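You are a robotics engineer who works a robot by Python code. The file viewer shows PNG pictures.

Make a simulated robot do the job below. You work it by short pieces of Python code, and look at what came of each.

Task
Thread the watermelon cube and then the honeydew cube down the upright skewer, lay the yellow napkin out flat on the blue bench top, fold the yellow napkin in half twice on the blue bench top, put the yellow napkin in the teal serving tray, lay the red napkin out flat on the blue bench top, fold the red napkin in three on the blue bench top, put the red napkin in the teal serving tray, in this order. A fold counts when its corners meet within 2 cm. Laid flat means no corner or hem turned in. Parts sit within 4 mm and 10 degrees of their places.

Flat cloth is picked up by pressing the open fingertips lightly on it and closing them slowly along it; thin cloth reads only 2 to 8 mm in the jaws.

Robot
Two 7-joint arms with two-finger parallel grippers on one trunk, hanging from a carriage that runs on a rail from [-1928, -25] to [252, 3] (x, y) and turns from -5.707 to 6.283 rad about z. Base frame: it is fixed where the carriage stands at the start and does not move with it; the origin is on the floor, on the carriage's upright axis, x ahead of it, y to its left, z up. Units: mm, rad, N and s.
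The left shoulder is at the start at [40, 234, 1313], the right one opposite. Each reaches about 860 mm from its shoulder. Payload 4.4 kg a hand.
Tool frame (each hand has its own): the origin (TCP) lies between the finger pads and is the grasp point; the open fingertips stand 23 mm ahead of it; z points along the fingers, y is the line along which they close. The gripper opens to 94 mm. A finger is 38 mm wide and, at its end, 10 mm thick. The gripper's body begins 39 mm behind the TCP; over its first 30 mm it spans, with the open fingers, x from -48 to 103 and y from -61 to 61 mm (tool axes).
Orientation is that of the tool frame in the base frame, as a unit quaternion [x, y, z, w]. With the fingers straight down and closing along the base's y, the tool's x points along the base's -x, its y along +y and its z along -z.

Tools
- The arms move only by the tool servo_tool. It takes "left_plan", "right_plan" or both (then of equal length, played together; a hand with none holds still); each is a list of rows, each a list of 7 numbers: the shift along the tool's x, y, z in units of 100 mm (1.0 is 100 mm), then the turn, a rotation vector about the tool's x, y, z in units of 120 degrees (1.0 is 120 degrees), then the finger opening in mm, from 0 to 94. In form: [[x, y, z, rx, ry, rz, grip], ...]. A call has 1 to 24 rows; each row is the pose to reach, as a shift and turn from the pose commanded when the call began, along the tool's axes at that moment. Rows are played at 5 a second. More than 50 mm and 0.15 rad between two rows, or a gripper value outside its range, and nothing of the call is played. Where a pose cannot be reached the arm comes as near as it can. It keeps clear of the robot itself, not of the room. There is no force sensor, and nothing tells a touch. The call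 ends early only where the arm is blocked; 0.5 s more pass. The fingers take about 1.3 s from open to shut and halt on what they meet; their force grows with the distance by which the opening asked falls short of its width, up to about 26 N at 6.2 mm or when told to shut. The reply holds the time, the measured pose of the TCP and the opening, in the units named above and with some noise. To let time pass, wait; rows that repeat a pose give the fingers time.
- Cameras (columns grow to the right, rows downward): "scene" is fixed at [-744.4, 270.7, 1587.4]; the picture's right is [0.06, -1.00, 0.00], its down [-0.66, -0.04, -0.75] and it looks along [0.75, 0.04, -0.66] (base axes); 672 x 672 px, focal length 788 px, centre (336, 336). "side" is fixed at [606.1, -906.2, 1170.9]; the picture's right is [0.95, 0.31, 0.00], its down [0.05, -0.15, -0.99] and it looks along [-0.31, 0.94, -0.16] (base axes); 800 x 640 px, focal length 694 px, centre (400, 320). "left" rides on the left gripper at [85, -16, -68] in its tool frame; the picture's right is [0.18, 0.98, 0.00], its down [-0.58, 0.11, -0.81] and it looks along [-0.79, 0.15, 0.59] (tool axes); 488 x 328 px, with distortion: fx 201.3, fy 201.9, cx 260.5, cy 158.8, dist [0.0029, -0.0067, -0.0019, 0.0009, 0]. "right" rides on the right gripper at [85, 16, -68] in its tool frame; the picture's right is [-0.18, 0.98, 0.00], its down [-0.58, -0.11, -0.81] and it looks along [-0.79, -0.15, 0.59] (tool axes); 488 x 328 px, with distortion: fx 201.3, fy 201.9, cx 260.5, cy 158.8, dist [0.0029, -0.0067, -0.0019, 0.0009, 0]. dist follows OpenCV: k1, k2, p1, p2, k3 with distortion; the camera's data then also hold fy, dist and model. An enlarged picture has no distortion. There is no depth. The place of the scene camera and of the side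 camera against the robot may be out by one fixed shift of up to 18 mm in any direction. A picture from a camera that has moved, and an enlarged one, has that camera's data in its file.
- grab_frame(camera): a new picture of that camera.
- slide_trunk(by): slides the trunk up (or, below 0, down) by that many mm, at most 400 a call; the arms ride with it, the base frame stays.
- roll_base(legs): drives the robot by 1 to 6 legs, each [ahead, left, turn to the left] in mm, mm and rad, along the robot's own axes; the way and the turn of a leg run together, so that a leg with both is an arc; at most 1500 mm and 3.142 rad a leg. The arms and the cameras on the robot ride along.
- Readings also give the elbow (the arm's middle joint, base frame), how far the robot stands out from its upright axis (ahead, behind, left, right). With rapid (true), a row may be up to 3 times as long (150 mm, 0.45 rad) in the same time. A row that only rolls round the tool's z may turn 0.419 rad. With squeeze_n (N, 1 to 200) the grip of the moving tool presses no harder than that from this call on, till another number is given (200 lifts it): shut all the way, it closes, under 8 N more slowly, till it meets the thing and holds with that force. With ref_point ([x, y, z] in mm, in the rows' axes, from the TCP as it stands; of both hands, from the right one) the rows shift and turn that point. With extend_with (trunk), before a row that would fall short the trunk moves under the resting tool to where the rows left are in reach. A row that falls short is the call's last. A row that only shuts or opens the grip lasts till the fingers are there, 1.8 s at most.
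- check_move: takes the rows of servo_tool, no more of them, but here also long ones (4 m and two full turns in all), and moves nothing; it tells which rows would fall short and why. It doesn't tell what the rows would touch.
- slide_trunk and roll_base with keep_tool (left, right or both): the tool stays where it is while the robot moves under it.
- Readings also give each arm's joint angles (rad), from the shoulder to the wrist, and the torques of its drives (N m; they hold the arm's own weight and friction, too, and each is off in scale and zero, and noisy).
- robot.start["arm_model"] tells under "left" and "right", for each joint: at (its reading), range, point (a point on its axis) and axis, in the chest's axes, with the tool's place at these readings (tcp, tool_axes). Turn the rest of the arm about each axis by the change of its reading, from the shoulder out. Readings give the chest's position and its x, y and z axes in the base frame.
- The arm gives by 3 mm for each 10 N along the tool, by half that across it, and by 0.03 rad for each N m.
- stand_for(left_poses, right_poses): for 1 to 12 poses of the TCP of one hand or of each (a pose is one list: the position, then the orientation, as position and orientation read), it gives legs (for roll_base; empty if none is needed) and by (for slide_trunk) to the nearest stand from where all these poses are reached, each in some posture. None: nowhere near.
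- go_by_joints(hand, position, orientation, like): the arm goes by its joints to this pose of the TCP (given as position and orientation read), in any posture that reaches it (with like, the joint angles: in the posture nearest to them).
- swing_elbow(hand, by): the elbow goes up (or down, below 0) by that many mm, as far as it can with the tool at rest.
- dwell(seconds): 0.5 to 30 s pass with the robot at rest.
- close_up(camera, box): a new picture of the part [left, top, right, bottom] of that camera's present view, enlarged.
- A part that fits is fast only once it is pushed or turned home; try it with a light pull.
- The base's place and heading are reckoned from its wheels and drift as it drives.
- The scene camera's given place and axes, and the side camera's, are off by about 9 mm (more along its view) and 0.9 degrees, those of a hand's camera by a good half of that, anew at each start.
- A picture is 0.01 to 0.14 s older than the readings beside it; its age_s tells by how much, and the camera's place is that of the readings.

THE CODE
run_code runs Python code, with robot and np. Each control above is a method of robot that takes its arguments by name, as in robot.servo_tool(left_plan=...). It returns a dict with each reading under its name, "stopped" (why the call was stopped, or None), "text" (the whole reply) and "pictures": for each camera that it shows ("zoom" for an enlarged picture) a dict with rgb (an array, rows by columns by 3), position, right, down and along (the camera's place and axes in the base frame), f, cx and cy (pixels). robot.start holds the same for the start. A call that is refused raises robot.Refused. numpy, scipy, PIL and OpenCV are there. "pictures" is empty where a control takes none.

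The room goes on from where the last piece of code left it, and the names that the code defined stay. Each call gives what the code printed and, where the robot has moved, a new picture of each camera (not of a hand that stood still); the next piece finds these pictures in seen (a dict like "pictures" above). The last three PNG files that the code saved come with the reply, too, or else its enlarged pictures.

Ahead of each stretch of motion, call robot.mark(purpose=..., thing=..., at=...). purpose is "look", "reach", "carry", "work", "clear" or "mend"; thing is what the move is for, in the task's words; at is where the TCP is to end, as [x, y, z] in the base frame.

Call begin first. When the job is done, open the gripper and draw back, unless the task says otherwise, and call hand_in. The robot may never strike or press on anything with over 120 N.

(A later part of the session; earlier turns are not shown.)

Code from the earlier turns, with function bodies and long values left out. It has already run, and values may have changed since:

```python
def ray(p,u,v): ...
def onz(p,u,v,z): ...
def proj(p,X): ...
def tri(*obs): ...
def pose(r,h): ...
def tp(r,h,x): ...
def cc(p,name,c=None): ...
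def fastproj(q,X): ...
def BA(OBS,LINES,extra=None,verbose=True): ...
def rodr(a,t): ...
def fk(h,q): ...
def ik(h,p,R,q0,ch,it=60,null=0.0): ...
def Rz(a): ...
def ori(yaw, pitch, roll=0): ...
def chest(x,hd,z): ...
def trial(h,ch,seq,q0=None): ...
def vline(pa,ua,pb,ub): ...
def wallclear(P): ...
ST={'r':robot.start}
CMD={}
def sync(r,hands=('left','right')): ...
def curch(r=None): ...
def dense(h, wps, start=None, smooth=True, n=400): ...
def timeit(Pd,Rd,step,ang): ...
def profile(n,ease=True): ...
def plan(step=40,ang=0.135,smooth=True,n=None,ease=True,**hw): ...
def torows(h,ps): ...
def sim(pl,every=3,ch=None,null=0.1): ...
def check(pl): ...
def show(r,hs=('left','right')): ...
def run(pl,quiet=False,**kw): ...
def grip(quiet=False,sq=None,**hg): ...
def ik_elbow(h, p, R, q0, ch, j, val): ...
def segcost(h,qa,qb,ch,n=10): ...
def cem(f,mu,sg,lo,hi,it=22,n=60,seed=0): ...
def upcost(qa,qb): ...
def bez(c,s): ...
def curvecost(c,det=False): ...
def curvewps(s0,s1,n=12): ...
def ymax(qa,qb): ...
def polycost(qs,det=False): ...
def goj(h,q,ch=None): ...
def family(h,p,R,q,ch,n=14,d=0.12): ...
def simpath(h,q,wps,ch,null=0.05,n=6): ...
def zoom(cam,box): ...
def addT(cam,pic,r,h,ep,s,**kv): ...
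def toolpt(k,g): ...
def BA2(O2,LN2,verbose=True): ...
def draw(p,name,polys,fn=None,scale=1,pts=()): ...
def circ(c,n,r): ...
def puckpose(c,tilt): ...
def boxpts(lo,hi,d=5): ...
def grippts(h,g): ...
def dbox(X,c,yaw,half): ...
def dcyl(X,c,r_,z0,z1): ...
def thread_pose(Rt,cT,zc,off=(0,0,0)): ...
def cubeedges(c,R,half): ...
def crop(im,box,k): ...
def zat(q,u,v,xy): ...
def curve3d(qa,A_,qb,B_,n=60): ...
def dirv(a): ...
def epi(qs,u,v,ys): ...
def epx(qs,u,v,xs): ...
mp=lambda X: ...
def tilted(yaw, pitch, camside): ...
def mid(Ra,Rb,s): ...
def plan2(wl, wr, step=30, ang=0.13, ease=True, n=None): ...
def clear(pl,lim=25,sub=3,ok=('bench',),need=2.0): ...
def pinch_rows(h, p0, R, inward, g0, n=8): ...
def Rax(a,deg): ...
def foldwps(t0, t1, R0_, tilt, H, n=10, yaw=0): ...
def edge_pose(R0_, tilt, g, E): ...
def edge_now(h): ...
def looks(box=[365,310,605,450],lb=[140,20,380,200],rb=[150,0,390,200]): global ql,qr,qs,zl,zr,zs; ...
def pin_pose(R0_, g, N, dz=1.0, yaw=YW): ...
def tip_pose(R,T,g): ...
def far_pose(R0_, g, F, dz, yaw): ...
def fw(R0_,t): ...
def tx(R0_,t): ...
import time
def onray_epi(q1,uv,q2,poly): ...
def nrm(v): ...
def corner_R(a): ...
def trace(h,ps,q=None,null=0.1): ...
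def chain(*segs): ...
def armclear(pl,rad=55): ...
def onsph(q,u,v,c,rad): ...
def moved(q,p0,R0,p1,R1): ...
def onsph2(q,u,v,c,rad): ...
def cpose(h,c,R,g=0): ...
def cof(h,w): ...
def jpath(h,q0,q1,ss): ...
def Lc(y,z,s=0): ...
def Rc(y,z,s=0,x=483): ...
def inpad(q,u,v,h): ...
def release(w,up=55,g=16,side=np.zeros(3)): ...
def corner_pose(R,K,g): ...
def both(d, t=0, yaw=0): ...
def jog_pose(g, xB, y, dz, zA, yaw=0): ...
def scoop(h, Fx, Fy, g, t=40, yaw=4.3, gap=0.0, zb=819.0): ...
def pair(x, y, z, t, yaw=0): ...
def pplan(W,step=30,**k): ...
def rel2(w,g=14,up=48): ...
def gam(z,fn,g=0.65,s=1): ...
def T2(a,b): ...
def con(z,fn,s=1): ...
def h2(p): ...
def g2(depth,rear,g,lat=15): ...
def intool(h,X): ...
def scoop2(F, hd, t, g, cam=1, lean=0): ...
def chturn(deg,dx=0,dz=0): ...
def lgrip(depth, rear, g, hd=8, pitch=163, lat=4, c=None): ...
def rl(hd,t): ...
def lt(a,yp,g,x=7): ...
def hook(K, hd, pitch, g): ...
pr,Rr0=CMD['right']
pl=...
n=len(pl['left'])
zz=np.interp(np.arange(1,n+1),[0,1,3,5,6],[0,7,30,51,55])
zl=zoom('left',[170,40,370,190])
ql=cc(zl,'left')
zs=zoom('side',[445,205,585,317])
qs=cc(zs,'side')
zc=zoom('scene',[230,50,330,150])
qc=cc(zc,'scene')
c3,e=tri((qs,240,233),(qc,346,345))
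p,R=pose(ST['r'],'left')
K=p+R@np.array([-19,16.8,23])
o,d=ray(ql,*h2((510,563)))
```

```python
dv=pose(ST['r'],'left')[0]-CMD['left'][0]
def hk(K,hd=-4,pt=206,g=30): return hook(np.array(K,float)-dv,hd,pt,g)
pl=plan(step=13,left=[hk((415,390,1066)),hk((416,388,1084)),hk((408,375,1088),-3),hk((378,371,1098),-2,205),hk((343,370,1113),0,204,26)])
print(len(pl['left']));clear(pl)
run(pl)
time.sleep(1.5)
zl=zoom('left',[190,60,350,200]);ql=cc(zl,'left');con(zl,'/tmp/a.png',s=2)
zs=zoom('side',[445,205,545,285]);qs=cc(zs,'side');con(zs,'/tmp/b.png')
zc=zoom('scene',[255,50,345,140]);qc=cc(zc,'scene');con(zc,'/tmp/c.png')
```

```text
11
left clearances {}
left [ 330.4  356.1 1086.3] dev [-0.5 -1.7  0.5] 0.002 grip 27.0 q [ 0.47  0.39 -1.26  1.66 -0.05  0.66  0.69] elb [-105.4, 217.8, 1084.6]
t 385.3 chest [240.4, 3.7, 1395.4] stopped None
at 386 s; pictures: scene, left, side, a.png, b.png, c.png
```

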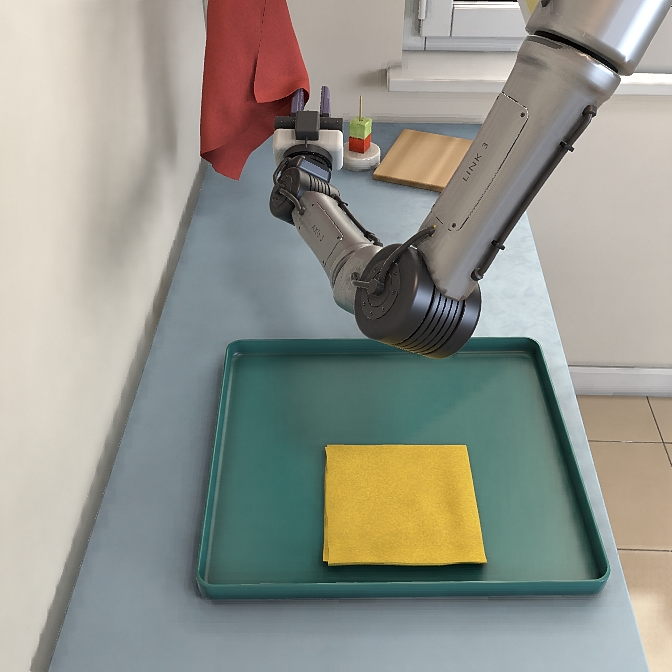

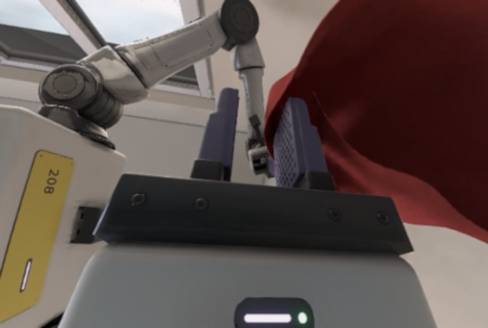

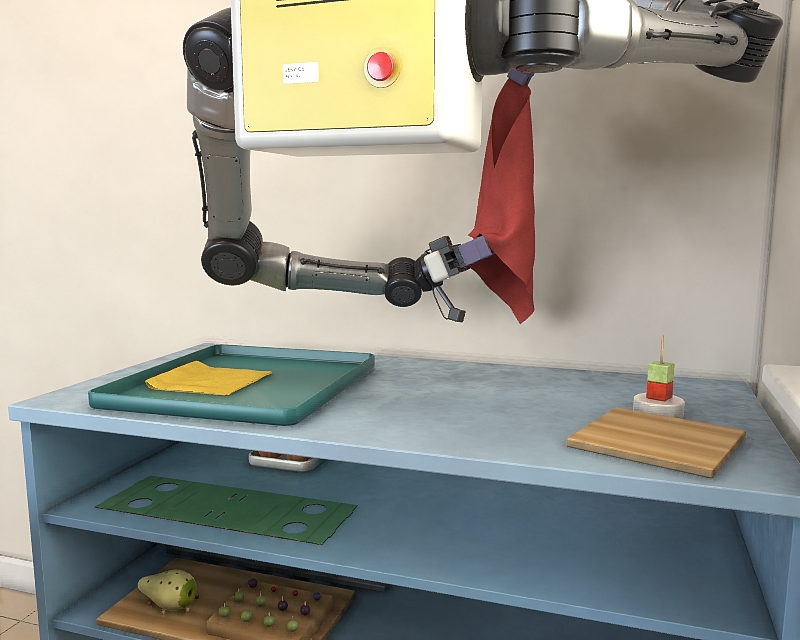

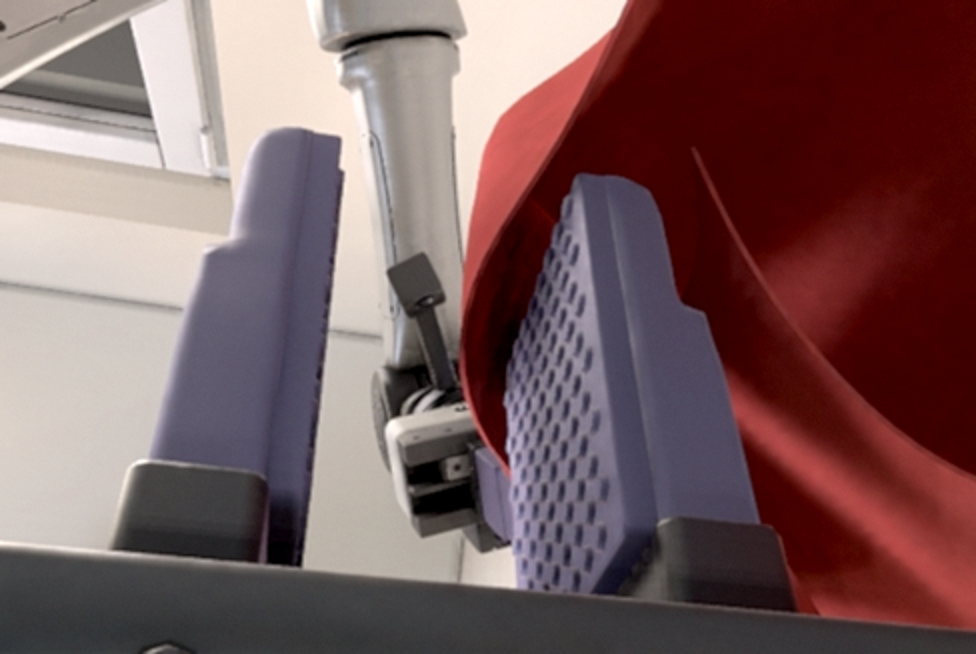

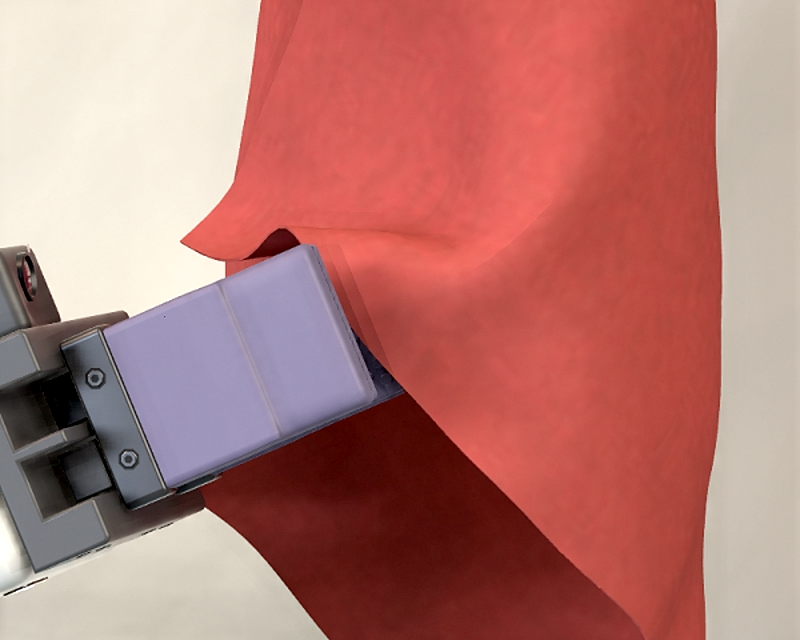

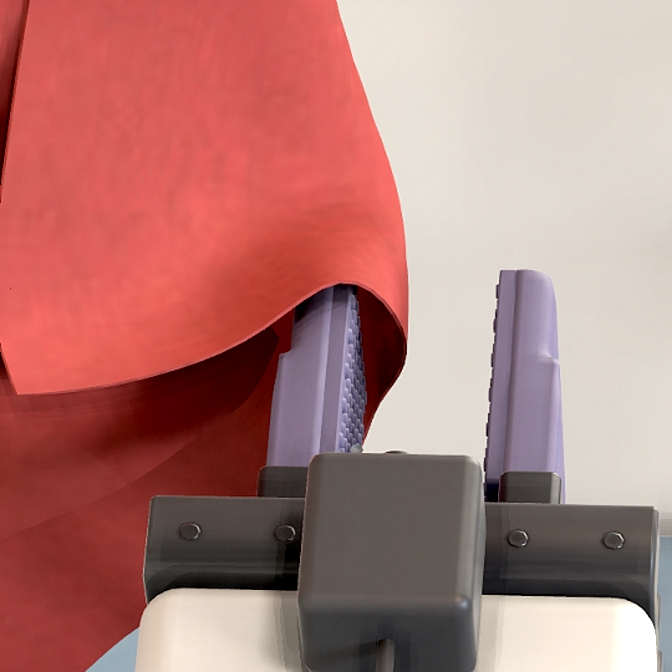

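```python
pl=plan(step=7,left=[hk((345,371,1099),-2,204,26),hk((352,373,1092),-6,202,26),hk((366,375,1091),-10,200,26)])
print(len(pl['left']))
run(pl)
time.sleep(2)
zl=zoom('left',[190,60,350,200]);ql=cc(zl,'left');con(zl,'/tmp/a.png',s=2)
zs=zoom('side',[445,205,545,285]);qs=cc(zs,'side');con(zs,'/tmp/b.png')
zc=zoom('scene',[245,50,345,150]);qc=cc(zc,'scene');con(zc,'/tmp/c.png')
```

```text
7
left [ 349.2  364.5 1065.9] dev [-0.8 -1.1  1.1] 0.006 grip 27.0 q [ 0.61  0.34 -1.4   1.51 -0.1   0.78  0.82] elb [-87.2, 262.1, 1101.5]
t 388.1 chest [240.4, 3.9, 1395.4] stopped None
at 389 s; pictures: scene, left, side, a.png, b.png, c.png
```

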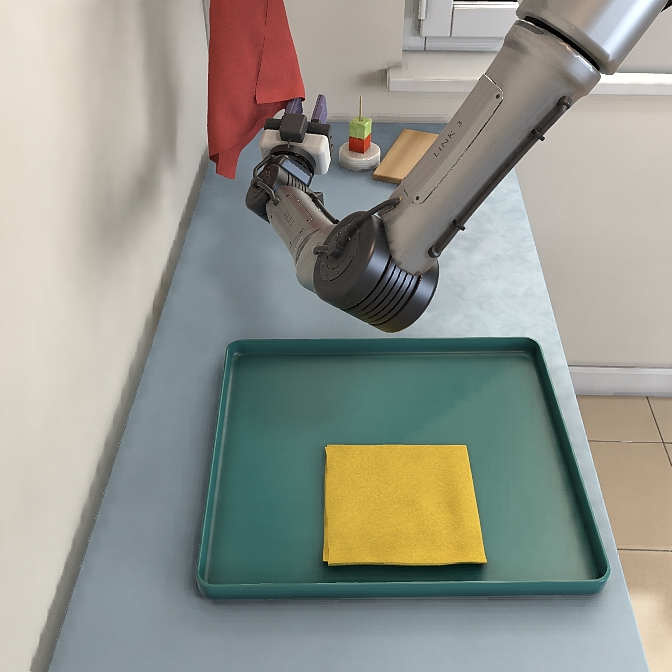

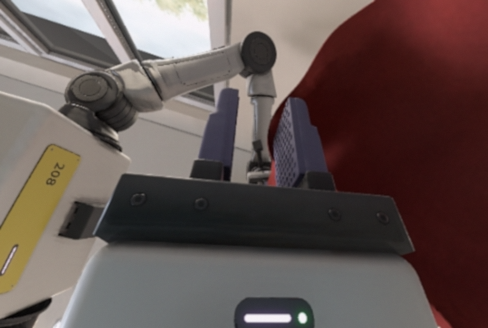

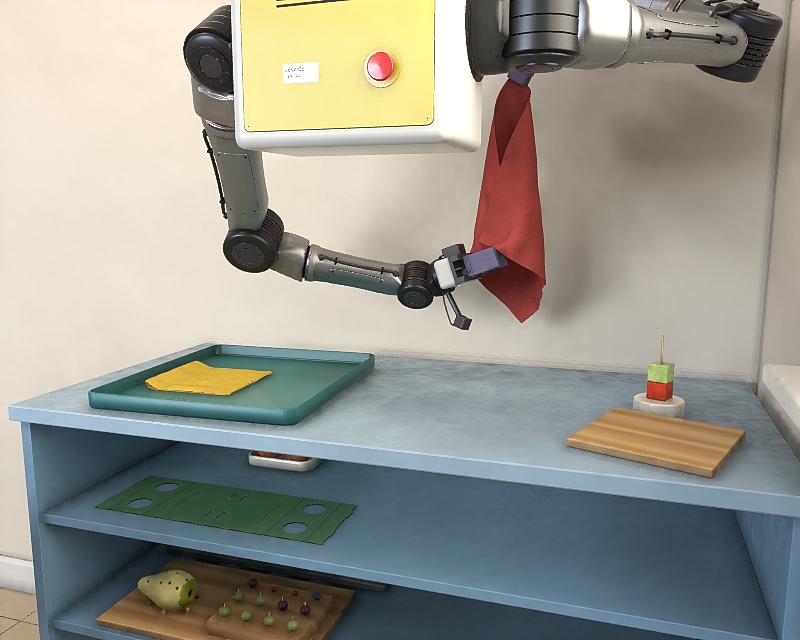

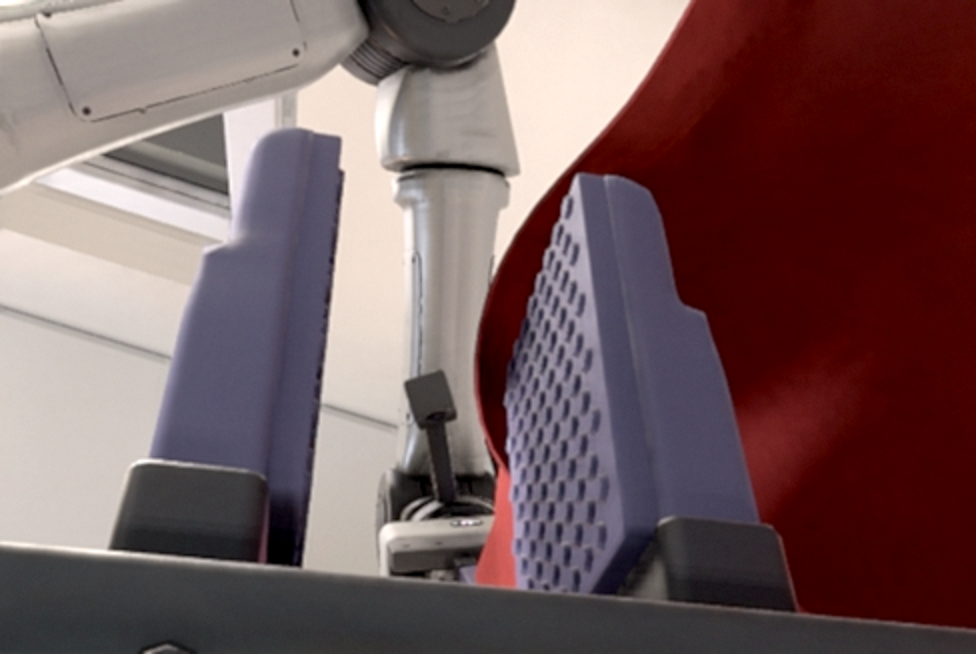

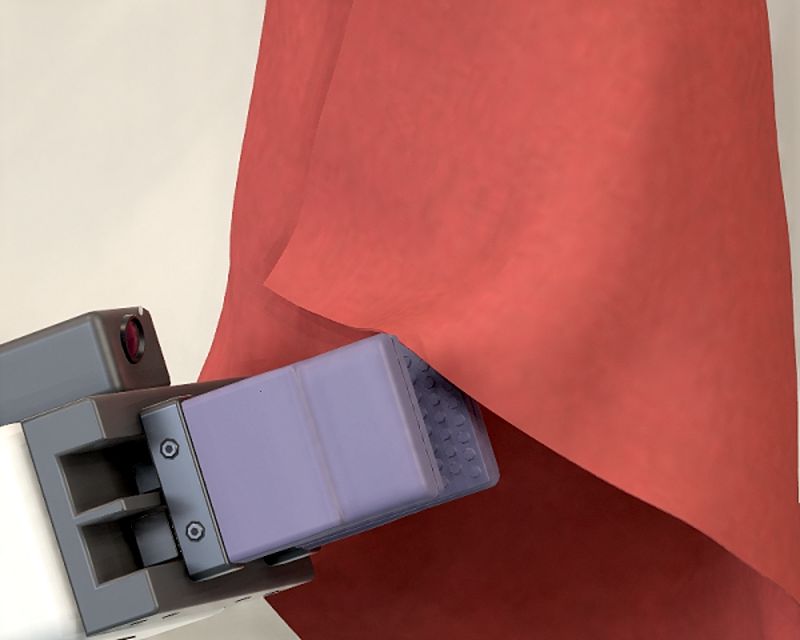

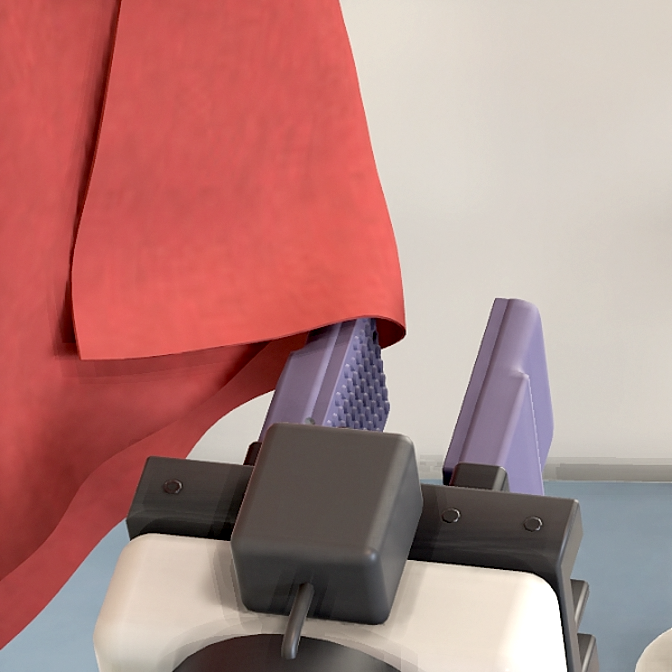

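```python
def lw(T,hd,pitch,g): 
    R=ori(180+hd,pitch);return np.array(T,float)-23*R[:,2],R,g
pl=chain(lambda:plan(step=18,left=[hk((398,382,1083),-8,202,26),hk((408,386,1052),-5,203,26)]),
         lambda:plan(step=34,ang=0.125,left=[lw((375,342,1040),0,198,26),lw((318,338,1095),6,184,26),lw((312,362,1190),10,170,26),lw((335,385,1268),12,163,26)]))
clear(pl);armclear(pl);sim(pl,every=1)
```

```text
left clearances {}
left margin 0.21 err 0.0 dq 0.18 end [ 1.42  0.56 -1.66  2.29  0.4  -0.46  1.03] forearm {}
left 18 rows
  0 [ 357.9  367.  1064.4] e0.0 m0.71 [ 0.61  0.31 -1.38  1.49 -0.1   0.77  0.81] [ -76.9  260.  1098. ]
  1 [ 372.1  369.6 1061.7] e0.0 m0.67 [ 0.6   0.27 -1.37  1.45 -0.1   0.78  0.79] [ -61.6  258.7 1093.2]
  2 [ 384.7  372.2 1055. ] e0.0 m0.63 [ 0.58  0.22 -1.36  1.39 -0.09  0.79  0.77] [ -45.6  254.8 1087.4]
  3 [ 391.5  374.  1042.3] e0.0 m0.59 [ 0.55  0.19 -1.34  1.34 -0.09  0.82  0.74] [ -33.8  248.3 1081.4]
  4 [ 393.9  374.8 1030.9] e0.0 m0.57 [ 0.54  0.17 -1.33  1.29 -0.1   0.84  0.72] [ -26.3  243.4 1077.4]
  5 [ 394.3  375.  1025.1] e0.0 m0.57 [ 0.53  0.16 -1.33  1.27 -0.1   0.85  0.71] [ -23.2  240.9 1075.5]
  6 [ 382.5  362.8 1025.9] e0.0 m0.62 [ 0.5   0.22 -1.33  1.36 -0.1   0.79  0.69] [ -43.1  231.1 1072.2]
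  7 [ 358.8  343.9 1031.1] e0.0 m0.72 [ 0.45  0.32 -1.32  1.53 -0.11  0.66  0.67] [ -79.5  213.9 1070.4]
  8 [ 332.   338.8 1044.6] e0.0 m0.82 [ 0.46  0.42 -1.33  1.69 -0.12  0.5   0.69] [-118.6  210.4 1081.5]
  9 [ 309.5  336.6 1065.7] e0.0 m0.67 [ 0.49  0.52 -1.34  1.84 -0.13  0.35  0.74] [-151.6  214.3 1098.9]
  10 [ 295.3  335.6 1092.7] e0.0 m0.52 [ 0.56  0.6  -1.38  1.99 -0.13  0.17  0.79] [-176.7  227.4 1122. ]
  11 [ 292.3  339.3 1123.3] e0.0 m0.41 [ 0.69  0.63 -1.46  2.1  -0.1   0.01  0.86] [-188.   255.1 1151.1]
  12 [ 290.6  346.8 1153.2] e0.0 m0.33 [ 0.84  0.65 -1.53  2.18 -0.04 -0.13  0.92] [-193.4  285.3 1185.6]
  13 [ 289.8  355.2 1183. ] e0.0 m0.27 [ 1.    0.65 -1.59  2.25  0.05 -0.25  0.96] [-194.5  314.  1225.1]
  14 [ 291.4  362.9 1212.9] e0.0 m0.23 [ 1.15  0.64 -1.63  2.29  0.15 -0.33  0.99] [-191.2  337.2 1263.8]
  15 [ 299.4  370.8 1241.7] e0.0 m0.21 [ 1.28  0.61 -1.65  2.3   0.26 -0.4   1.01] [-180.9  357.4 1299.7]
  16 [ 308.5  377.2 1263.9] e0.0 m0.21 [ 1.38  0.58 -1.66  2.3   0.35 -0.44  1.03] [-169.4  371.3 1328.5]
  17 [ 313.5  380.4 1274.7] e0.0 m0.22 [ 1.42  0.56 -1.66  2.29  0.4  -0.46  1.03] [-163.2  377.1 1342.7]
at 389 s; pictures: none, as the robot has not moved
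```

```python
robot.mark(purpose='mend',thing='red napkin',at=[313,380,1275])
run(pl)
time.sleep(3)
zl=zoom('left',[170,0,370,190]);ql=cc(zl,'left');con(zl,'/tmp/a.png',s=2)
zs=zoom('side',[430,70,610,270]);qs=cc(zs,'side');con(zs,'/tmp/b.png')
zc=zoom('scene',[205,0,355,150]);qc=cc(zc,'scene');con(zc,'/tmp/c.png')
```

```text
left [ 314.3  380.7 1274.7] dev [ 0.8  0.3 -0. ] 0.005 grip 27.0 q [ 1.41  0.56 -1.65  2.29  0.43 -0.46  0.99] elb [-163.9, 376.7, 1342.4]
t 392.5 chest [240.4, 3.7, 1395.4] stopped None
at 393 s; pictures: scene, left, side, a.png, b.png, c.png
```

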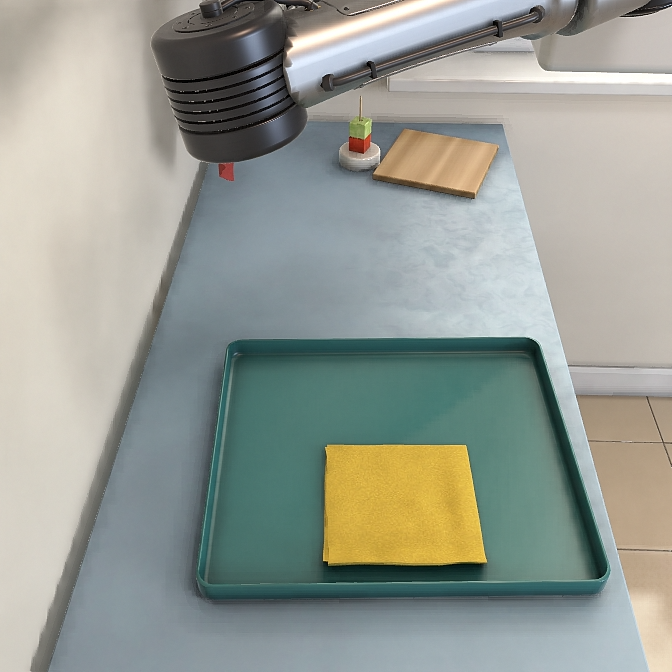

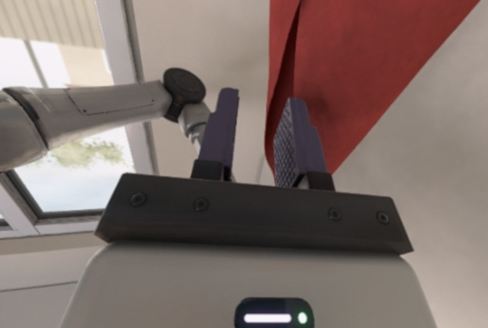

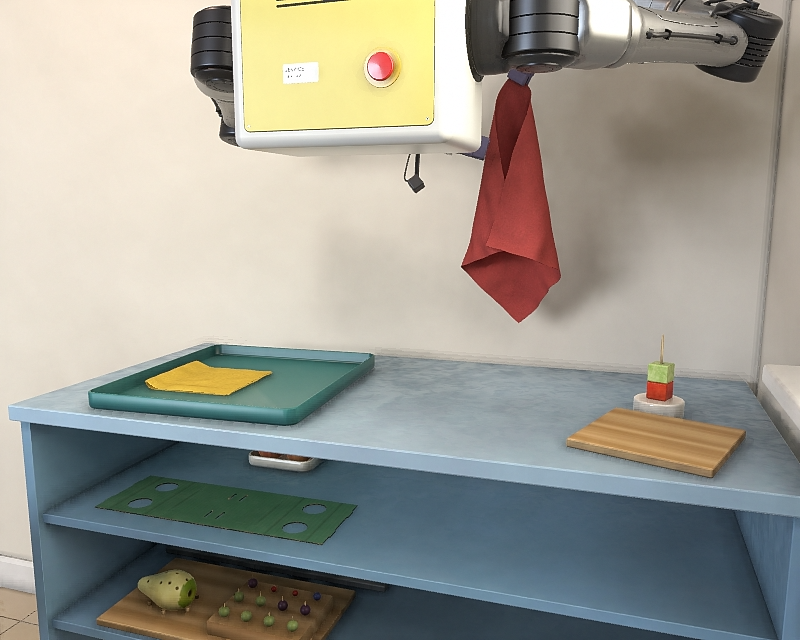

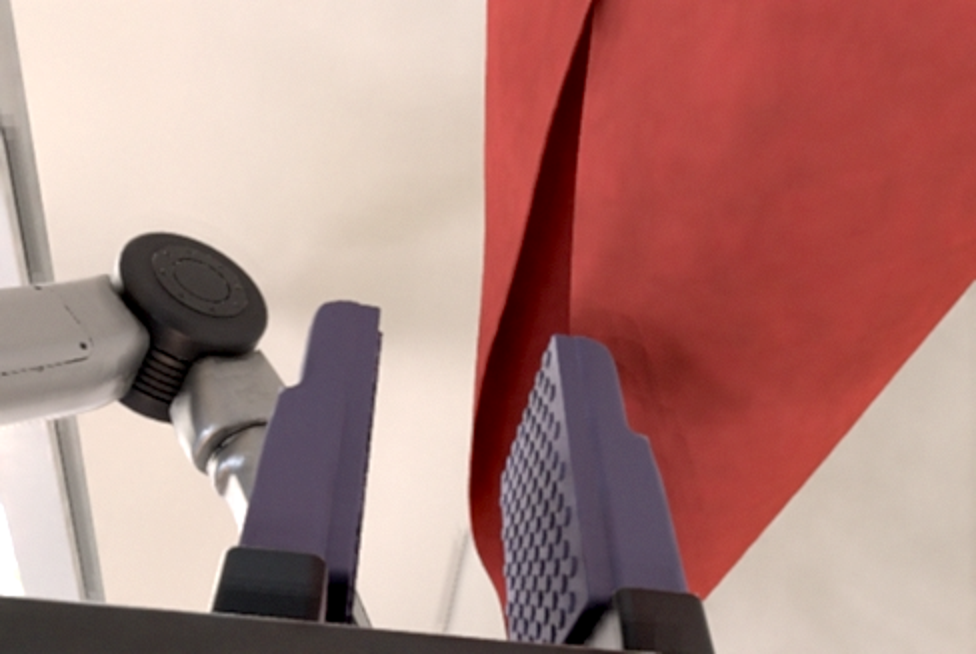

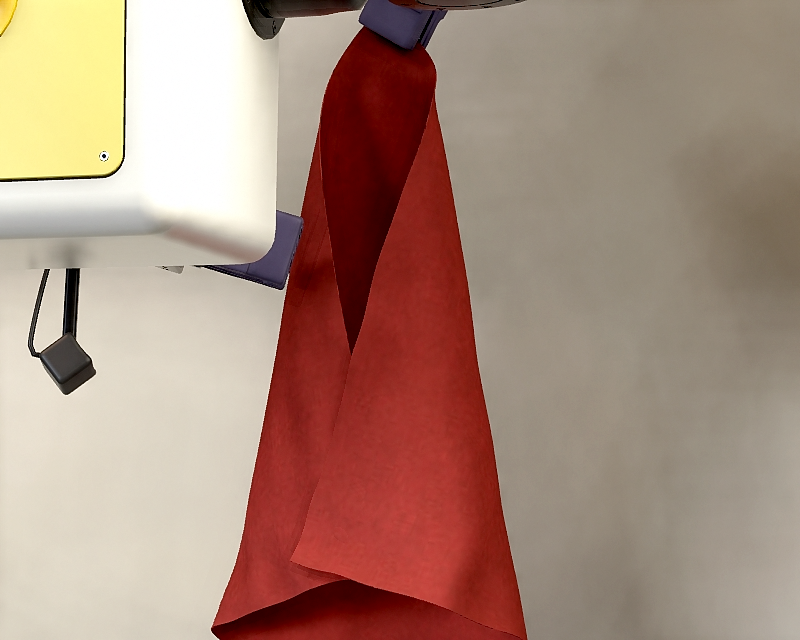

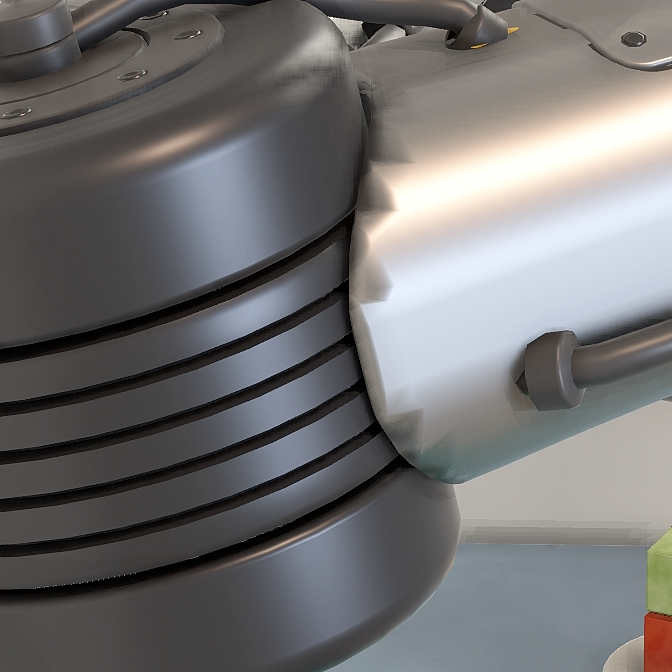

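```python
print('outer');OH=curve3d(qs,[(352,352),(365,305),(380,255),(397,205),(412,155),(428,105)],ql,[h2(p) for p in [(598,0),(570,60),(548,130),(525,230),(503,320),(483,385),(472,440),(470,500)]])
print('inner');IH=curve3d(qs,[(346,330),(338,295),(331,255)],ql,[h2(p) for p in [(596,0),(588,60),(578,150),(572,240),(569,335)]])
for X in list(OH)+list(IH): print(intool('left',X))
print([np.round(x) for x in epi(qs,290,561,[400])])
```

```text
outer
(352, 352) [282.8  35.9] [ 366.9  404.5 1212.4] 0.3
(365, 305) [262.8 112.5] [ 373.5  405.8 1239.8] 0.2
(380, 255) [248.8 167.9] [ 381.2  407.9 1267.7] 0.3
(397, 205) [237.6 210.4] [ 389.9  410.2 1295.8] 0.4
(412, 155) [234.9 245.4] [ 396.9  416.  1324.1] 0.7
(428, 105) [234.8 249.8] [ 408.7  421.4 1345.1] 9.0
inner
(346, 330) [288.3  81.8] [ 362.2  408.9 1225.7] 0.1
(338, 295) [285.1 141.6] [ 356.4  411.2 1246.1] 0.2
(331, 255) [284.2 167.2] [ 353.4  412.5 1262.7] 6.5
[ 42.9  12.7 -49.1]
[ 14.8  12.6 -47.5]
[-14.3  13.  -46.9]
[-43.7  13.4 -47.3]
[-73.1  17.6 -46.6]
[-96.9  20.5 -52.5]
[ 31.3  18.  -41.7]
[ 13.3  21.4 -30.7]
[ -1.8  23.2 -23.3]
[array([ 334.,  400., 1090.])]
at 393 s; pictures: none, as the robot has not moved
```

```python
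dv=np.zeros(3)
def lh(H,hd,depth,rear,g,pitch=163):
    R=ori(180+hd,pitch);e=R[:,1]*np.sign(R[1,1])
    return np.array(H,float)+R[:,2]*(depth-23)+e*(rear-g/2),R,g
Hm=(390.5,411,1299)
pl=plan(step=16,ang=0.12,left=[lh(Hm,30,-38,2,24),lh(Hm,38,-12,6,24),lh(Hm,36,10,6,24),lh(Hm,30,24,5,24)])
print(len(pl['left']));clear(pl);armclear(pl);check(pl)
run(pl)
zl=zoom('left',[170,0,370,190]);ql=cc(zl,'left');con(zl,'/tmp/a.png',s=2)
zs=zoom('side',[450,70,570,190]);qs=cc(zs,'side');con(zs,'/tmp/b.png')
```

```text
9
left clearances {}
left margin 0.14 err 0.0 dq 0.19 end [ 1.31  0.25 -1.49  2.17  0.29 -0.96  1.15] forearm {}
every row is in reach
left [ 394.8  403.9 1296.8] dev [-0.  -1.5 -1.9] 0.006 grip 23.7 q [ 1.34  0.25 -1.52  2.18  0.27 -0.95  1.19] elb [-53.0, 404.8, 1311.9]
t 394.8 chest [240.5, 3.7, 1395.0] stopped None
at 395 s; pictures: scene, left, side, a.png, b.png
```

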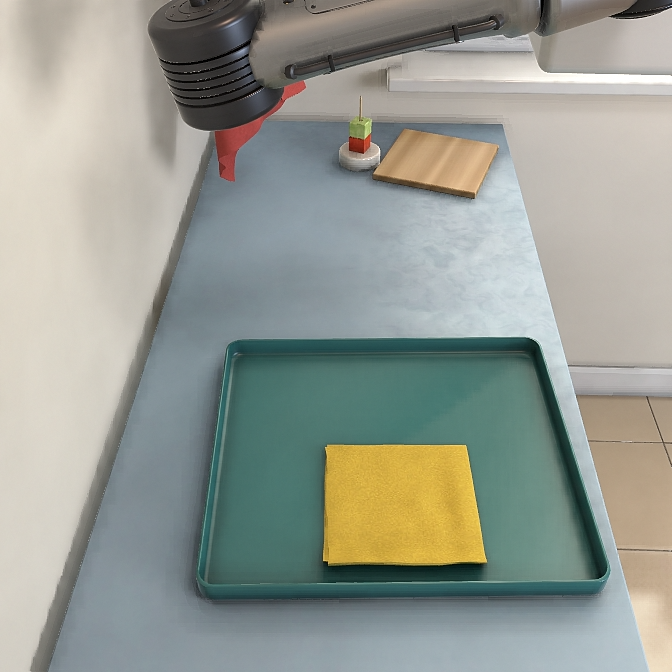

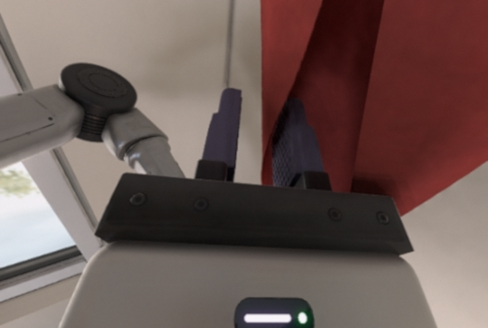

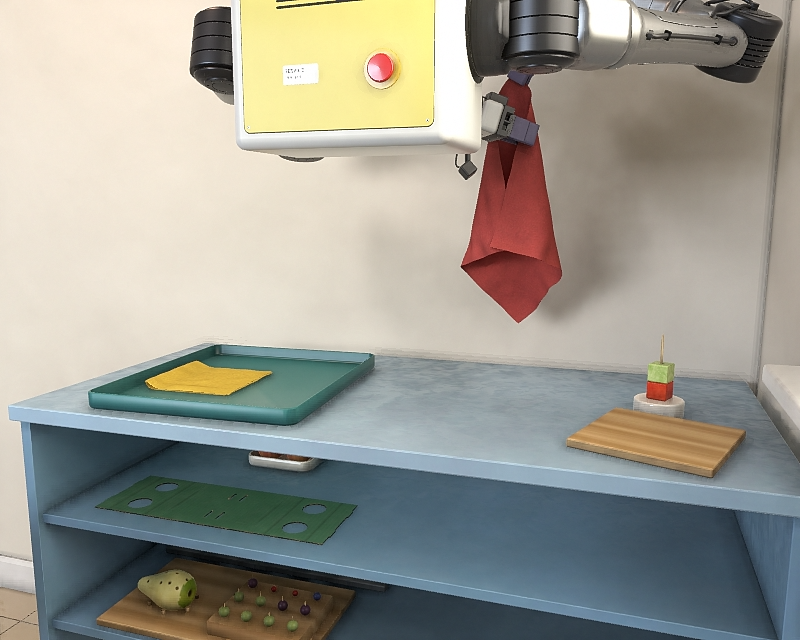

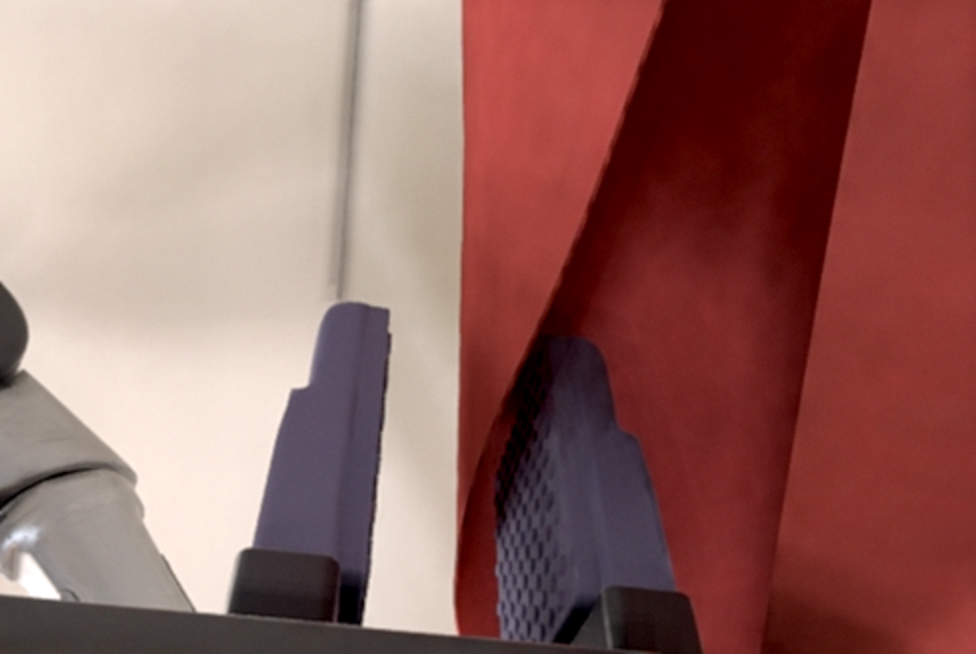

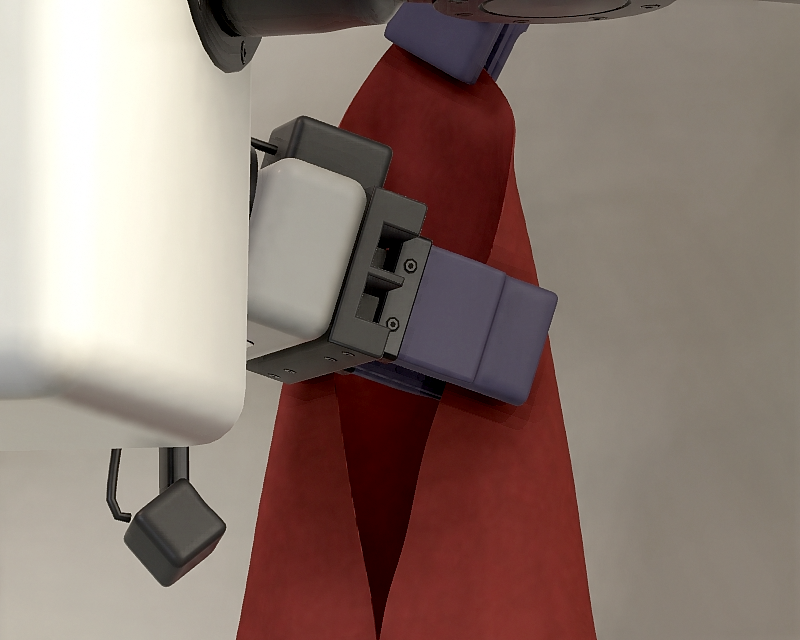

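```python
pl=plan(step=20,left=[lh((381,408,1268),22,25,3,22),lh((367,404.5,1212),13,25,0,20),lh((353,404,1158),9,24,-3,18),lh((344,403,1124),8,23,-4,18)])
print(len(pl['left']));clear(pl);armclear(pl)
run(pl)
zl=zoom('left',[170,0,370,190]);ql=cc(zl,'left');con(zl,'/tmp/a.png',s=2)
zs=zoom('side',[440,170,560,280]);qs=cc(zs,'side');con(zs,'/tmp/b.png')
```

```text
11
left clearances {}
left margin 0.34 err 0.0 dq 0.12 end [ 1.1   0.46 -1.73  1.99  0.2  -0.24  0.88] forearm {}
left [ 345.3  388.9 1123. ] dev [-0.5 -1.2 -1. ] 0.006 grip 17.7 q [ 1.1   0.46 -1.73  1.99  0.14 -0.24  0.93] elb [-124.4, 357.7, 1233.4]
t 398.4 chest [240.8, 2.9, 1394.7] stopped None
at 399 s; pictures: scene, left, side, a.png, b.png
```

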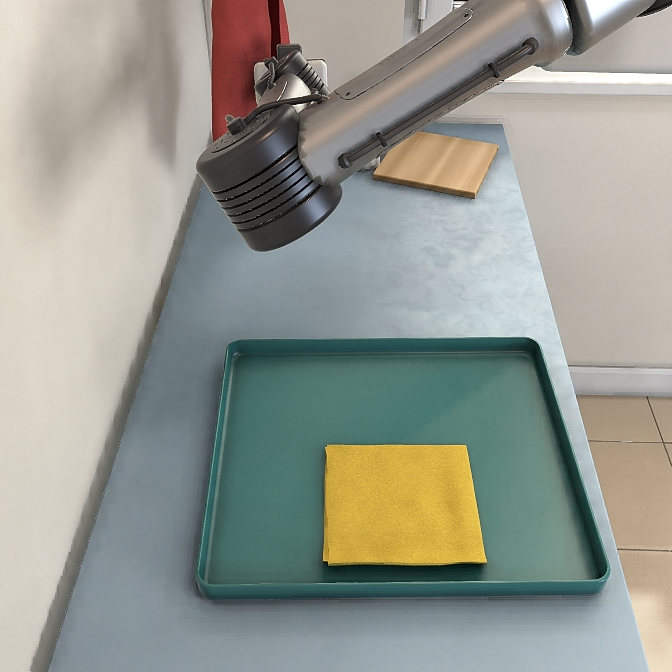

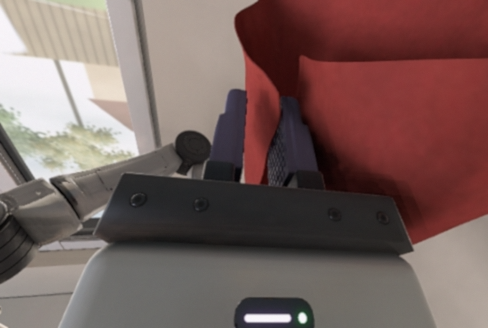

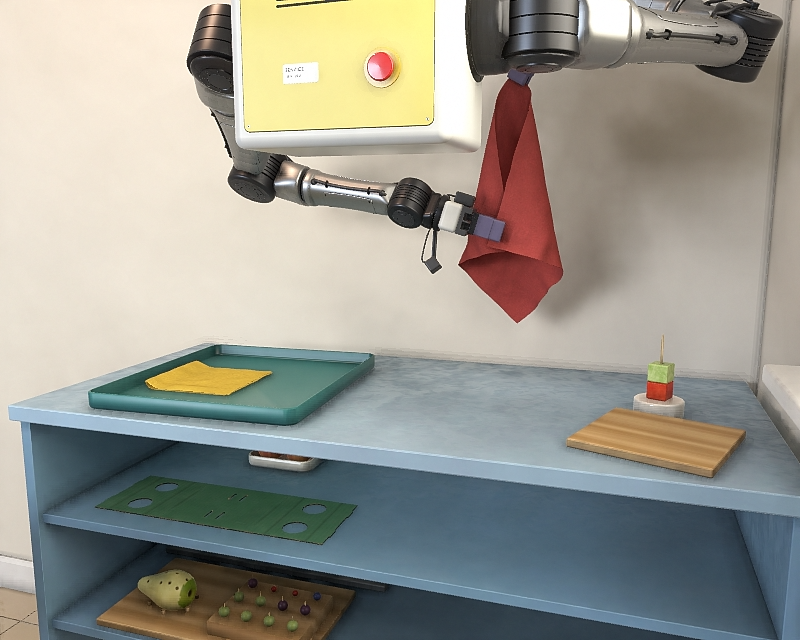

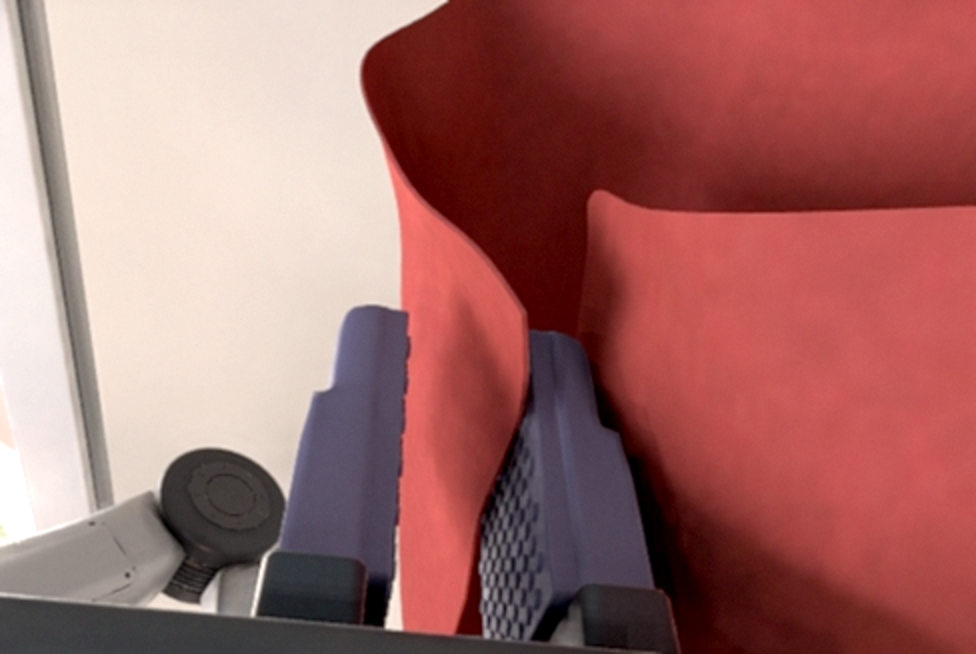

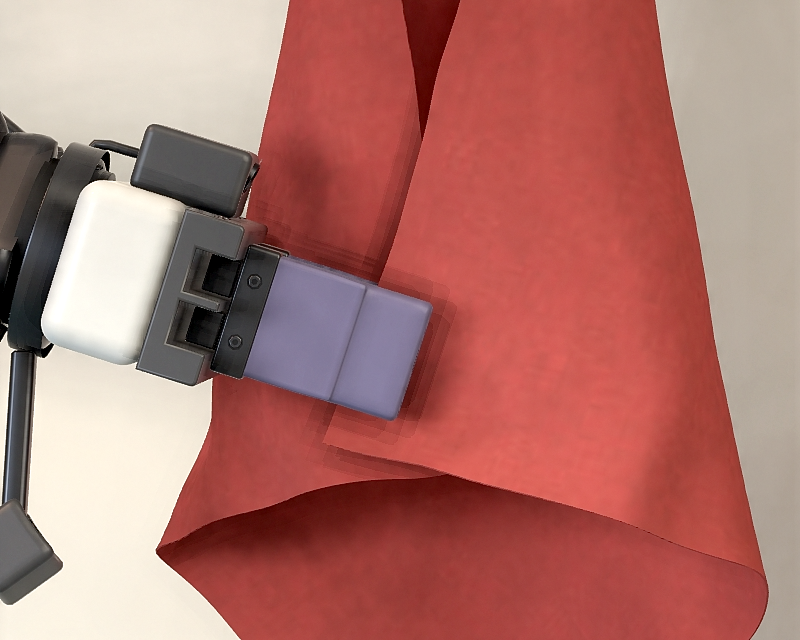

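```python
X,e=tri((qs,323,443),(ql,*h2((526,315))));v=intool('left',X);print(X,e,v)
p0,R0l=CMD['left']
dx=v[0]-12;da=20-v[2]
def lt2(f,g,yp=7): return p0+R0l@np.array([dx*f,yp-g/2,da*f]),R0l,g
pl={'left':[lt2(.4,18,9),lt2(.8,18,9),lt2(1,18,8),lt2(1,12,6),lt2(1,6,4),lt2(1,0,2),lt2(1,0,2)]}
run(pl)
zl=zoom('left',[170,0,370,190]);ql=cc(zl,'left');con(zl,'/tmp/a.png',s=2)
zs=zoom('side',[440,170,560,280]);qs=cc(zs,'side');con(zs,'/tmp/b.png')
```

```text
[ 338.7  390.  1087.6] [1.8 1.8] [35.7  2.  18.9]
left [ 339.1  390.  1100.2] dev [-0.6 -1.3 -0.8] 0.009 grip 1.6 q [ 1.06  0.47 -1.74  1.95  0.12 -0.18  0.9 ] elb [-128.4, 344.4, 1222.4]
t 400.3 chest [240.8, 2.9, 1394.7] stopped None
at 400 s; pictures: scene, left, side, a.png, b.png
```

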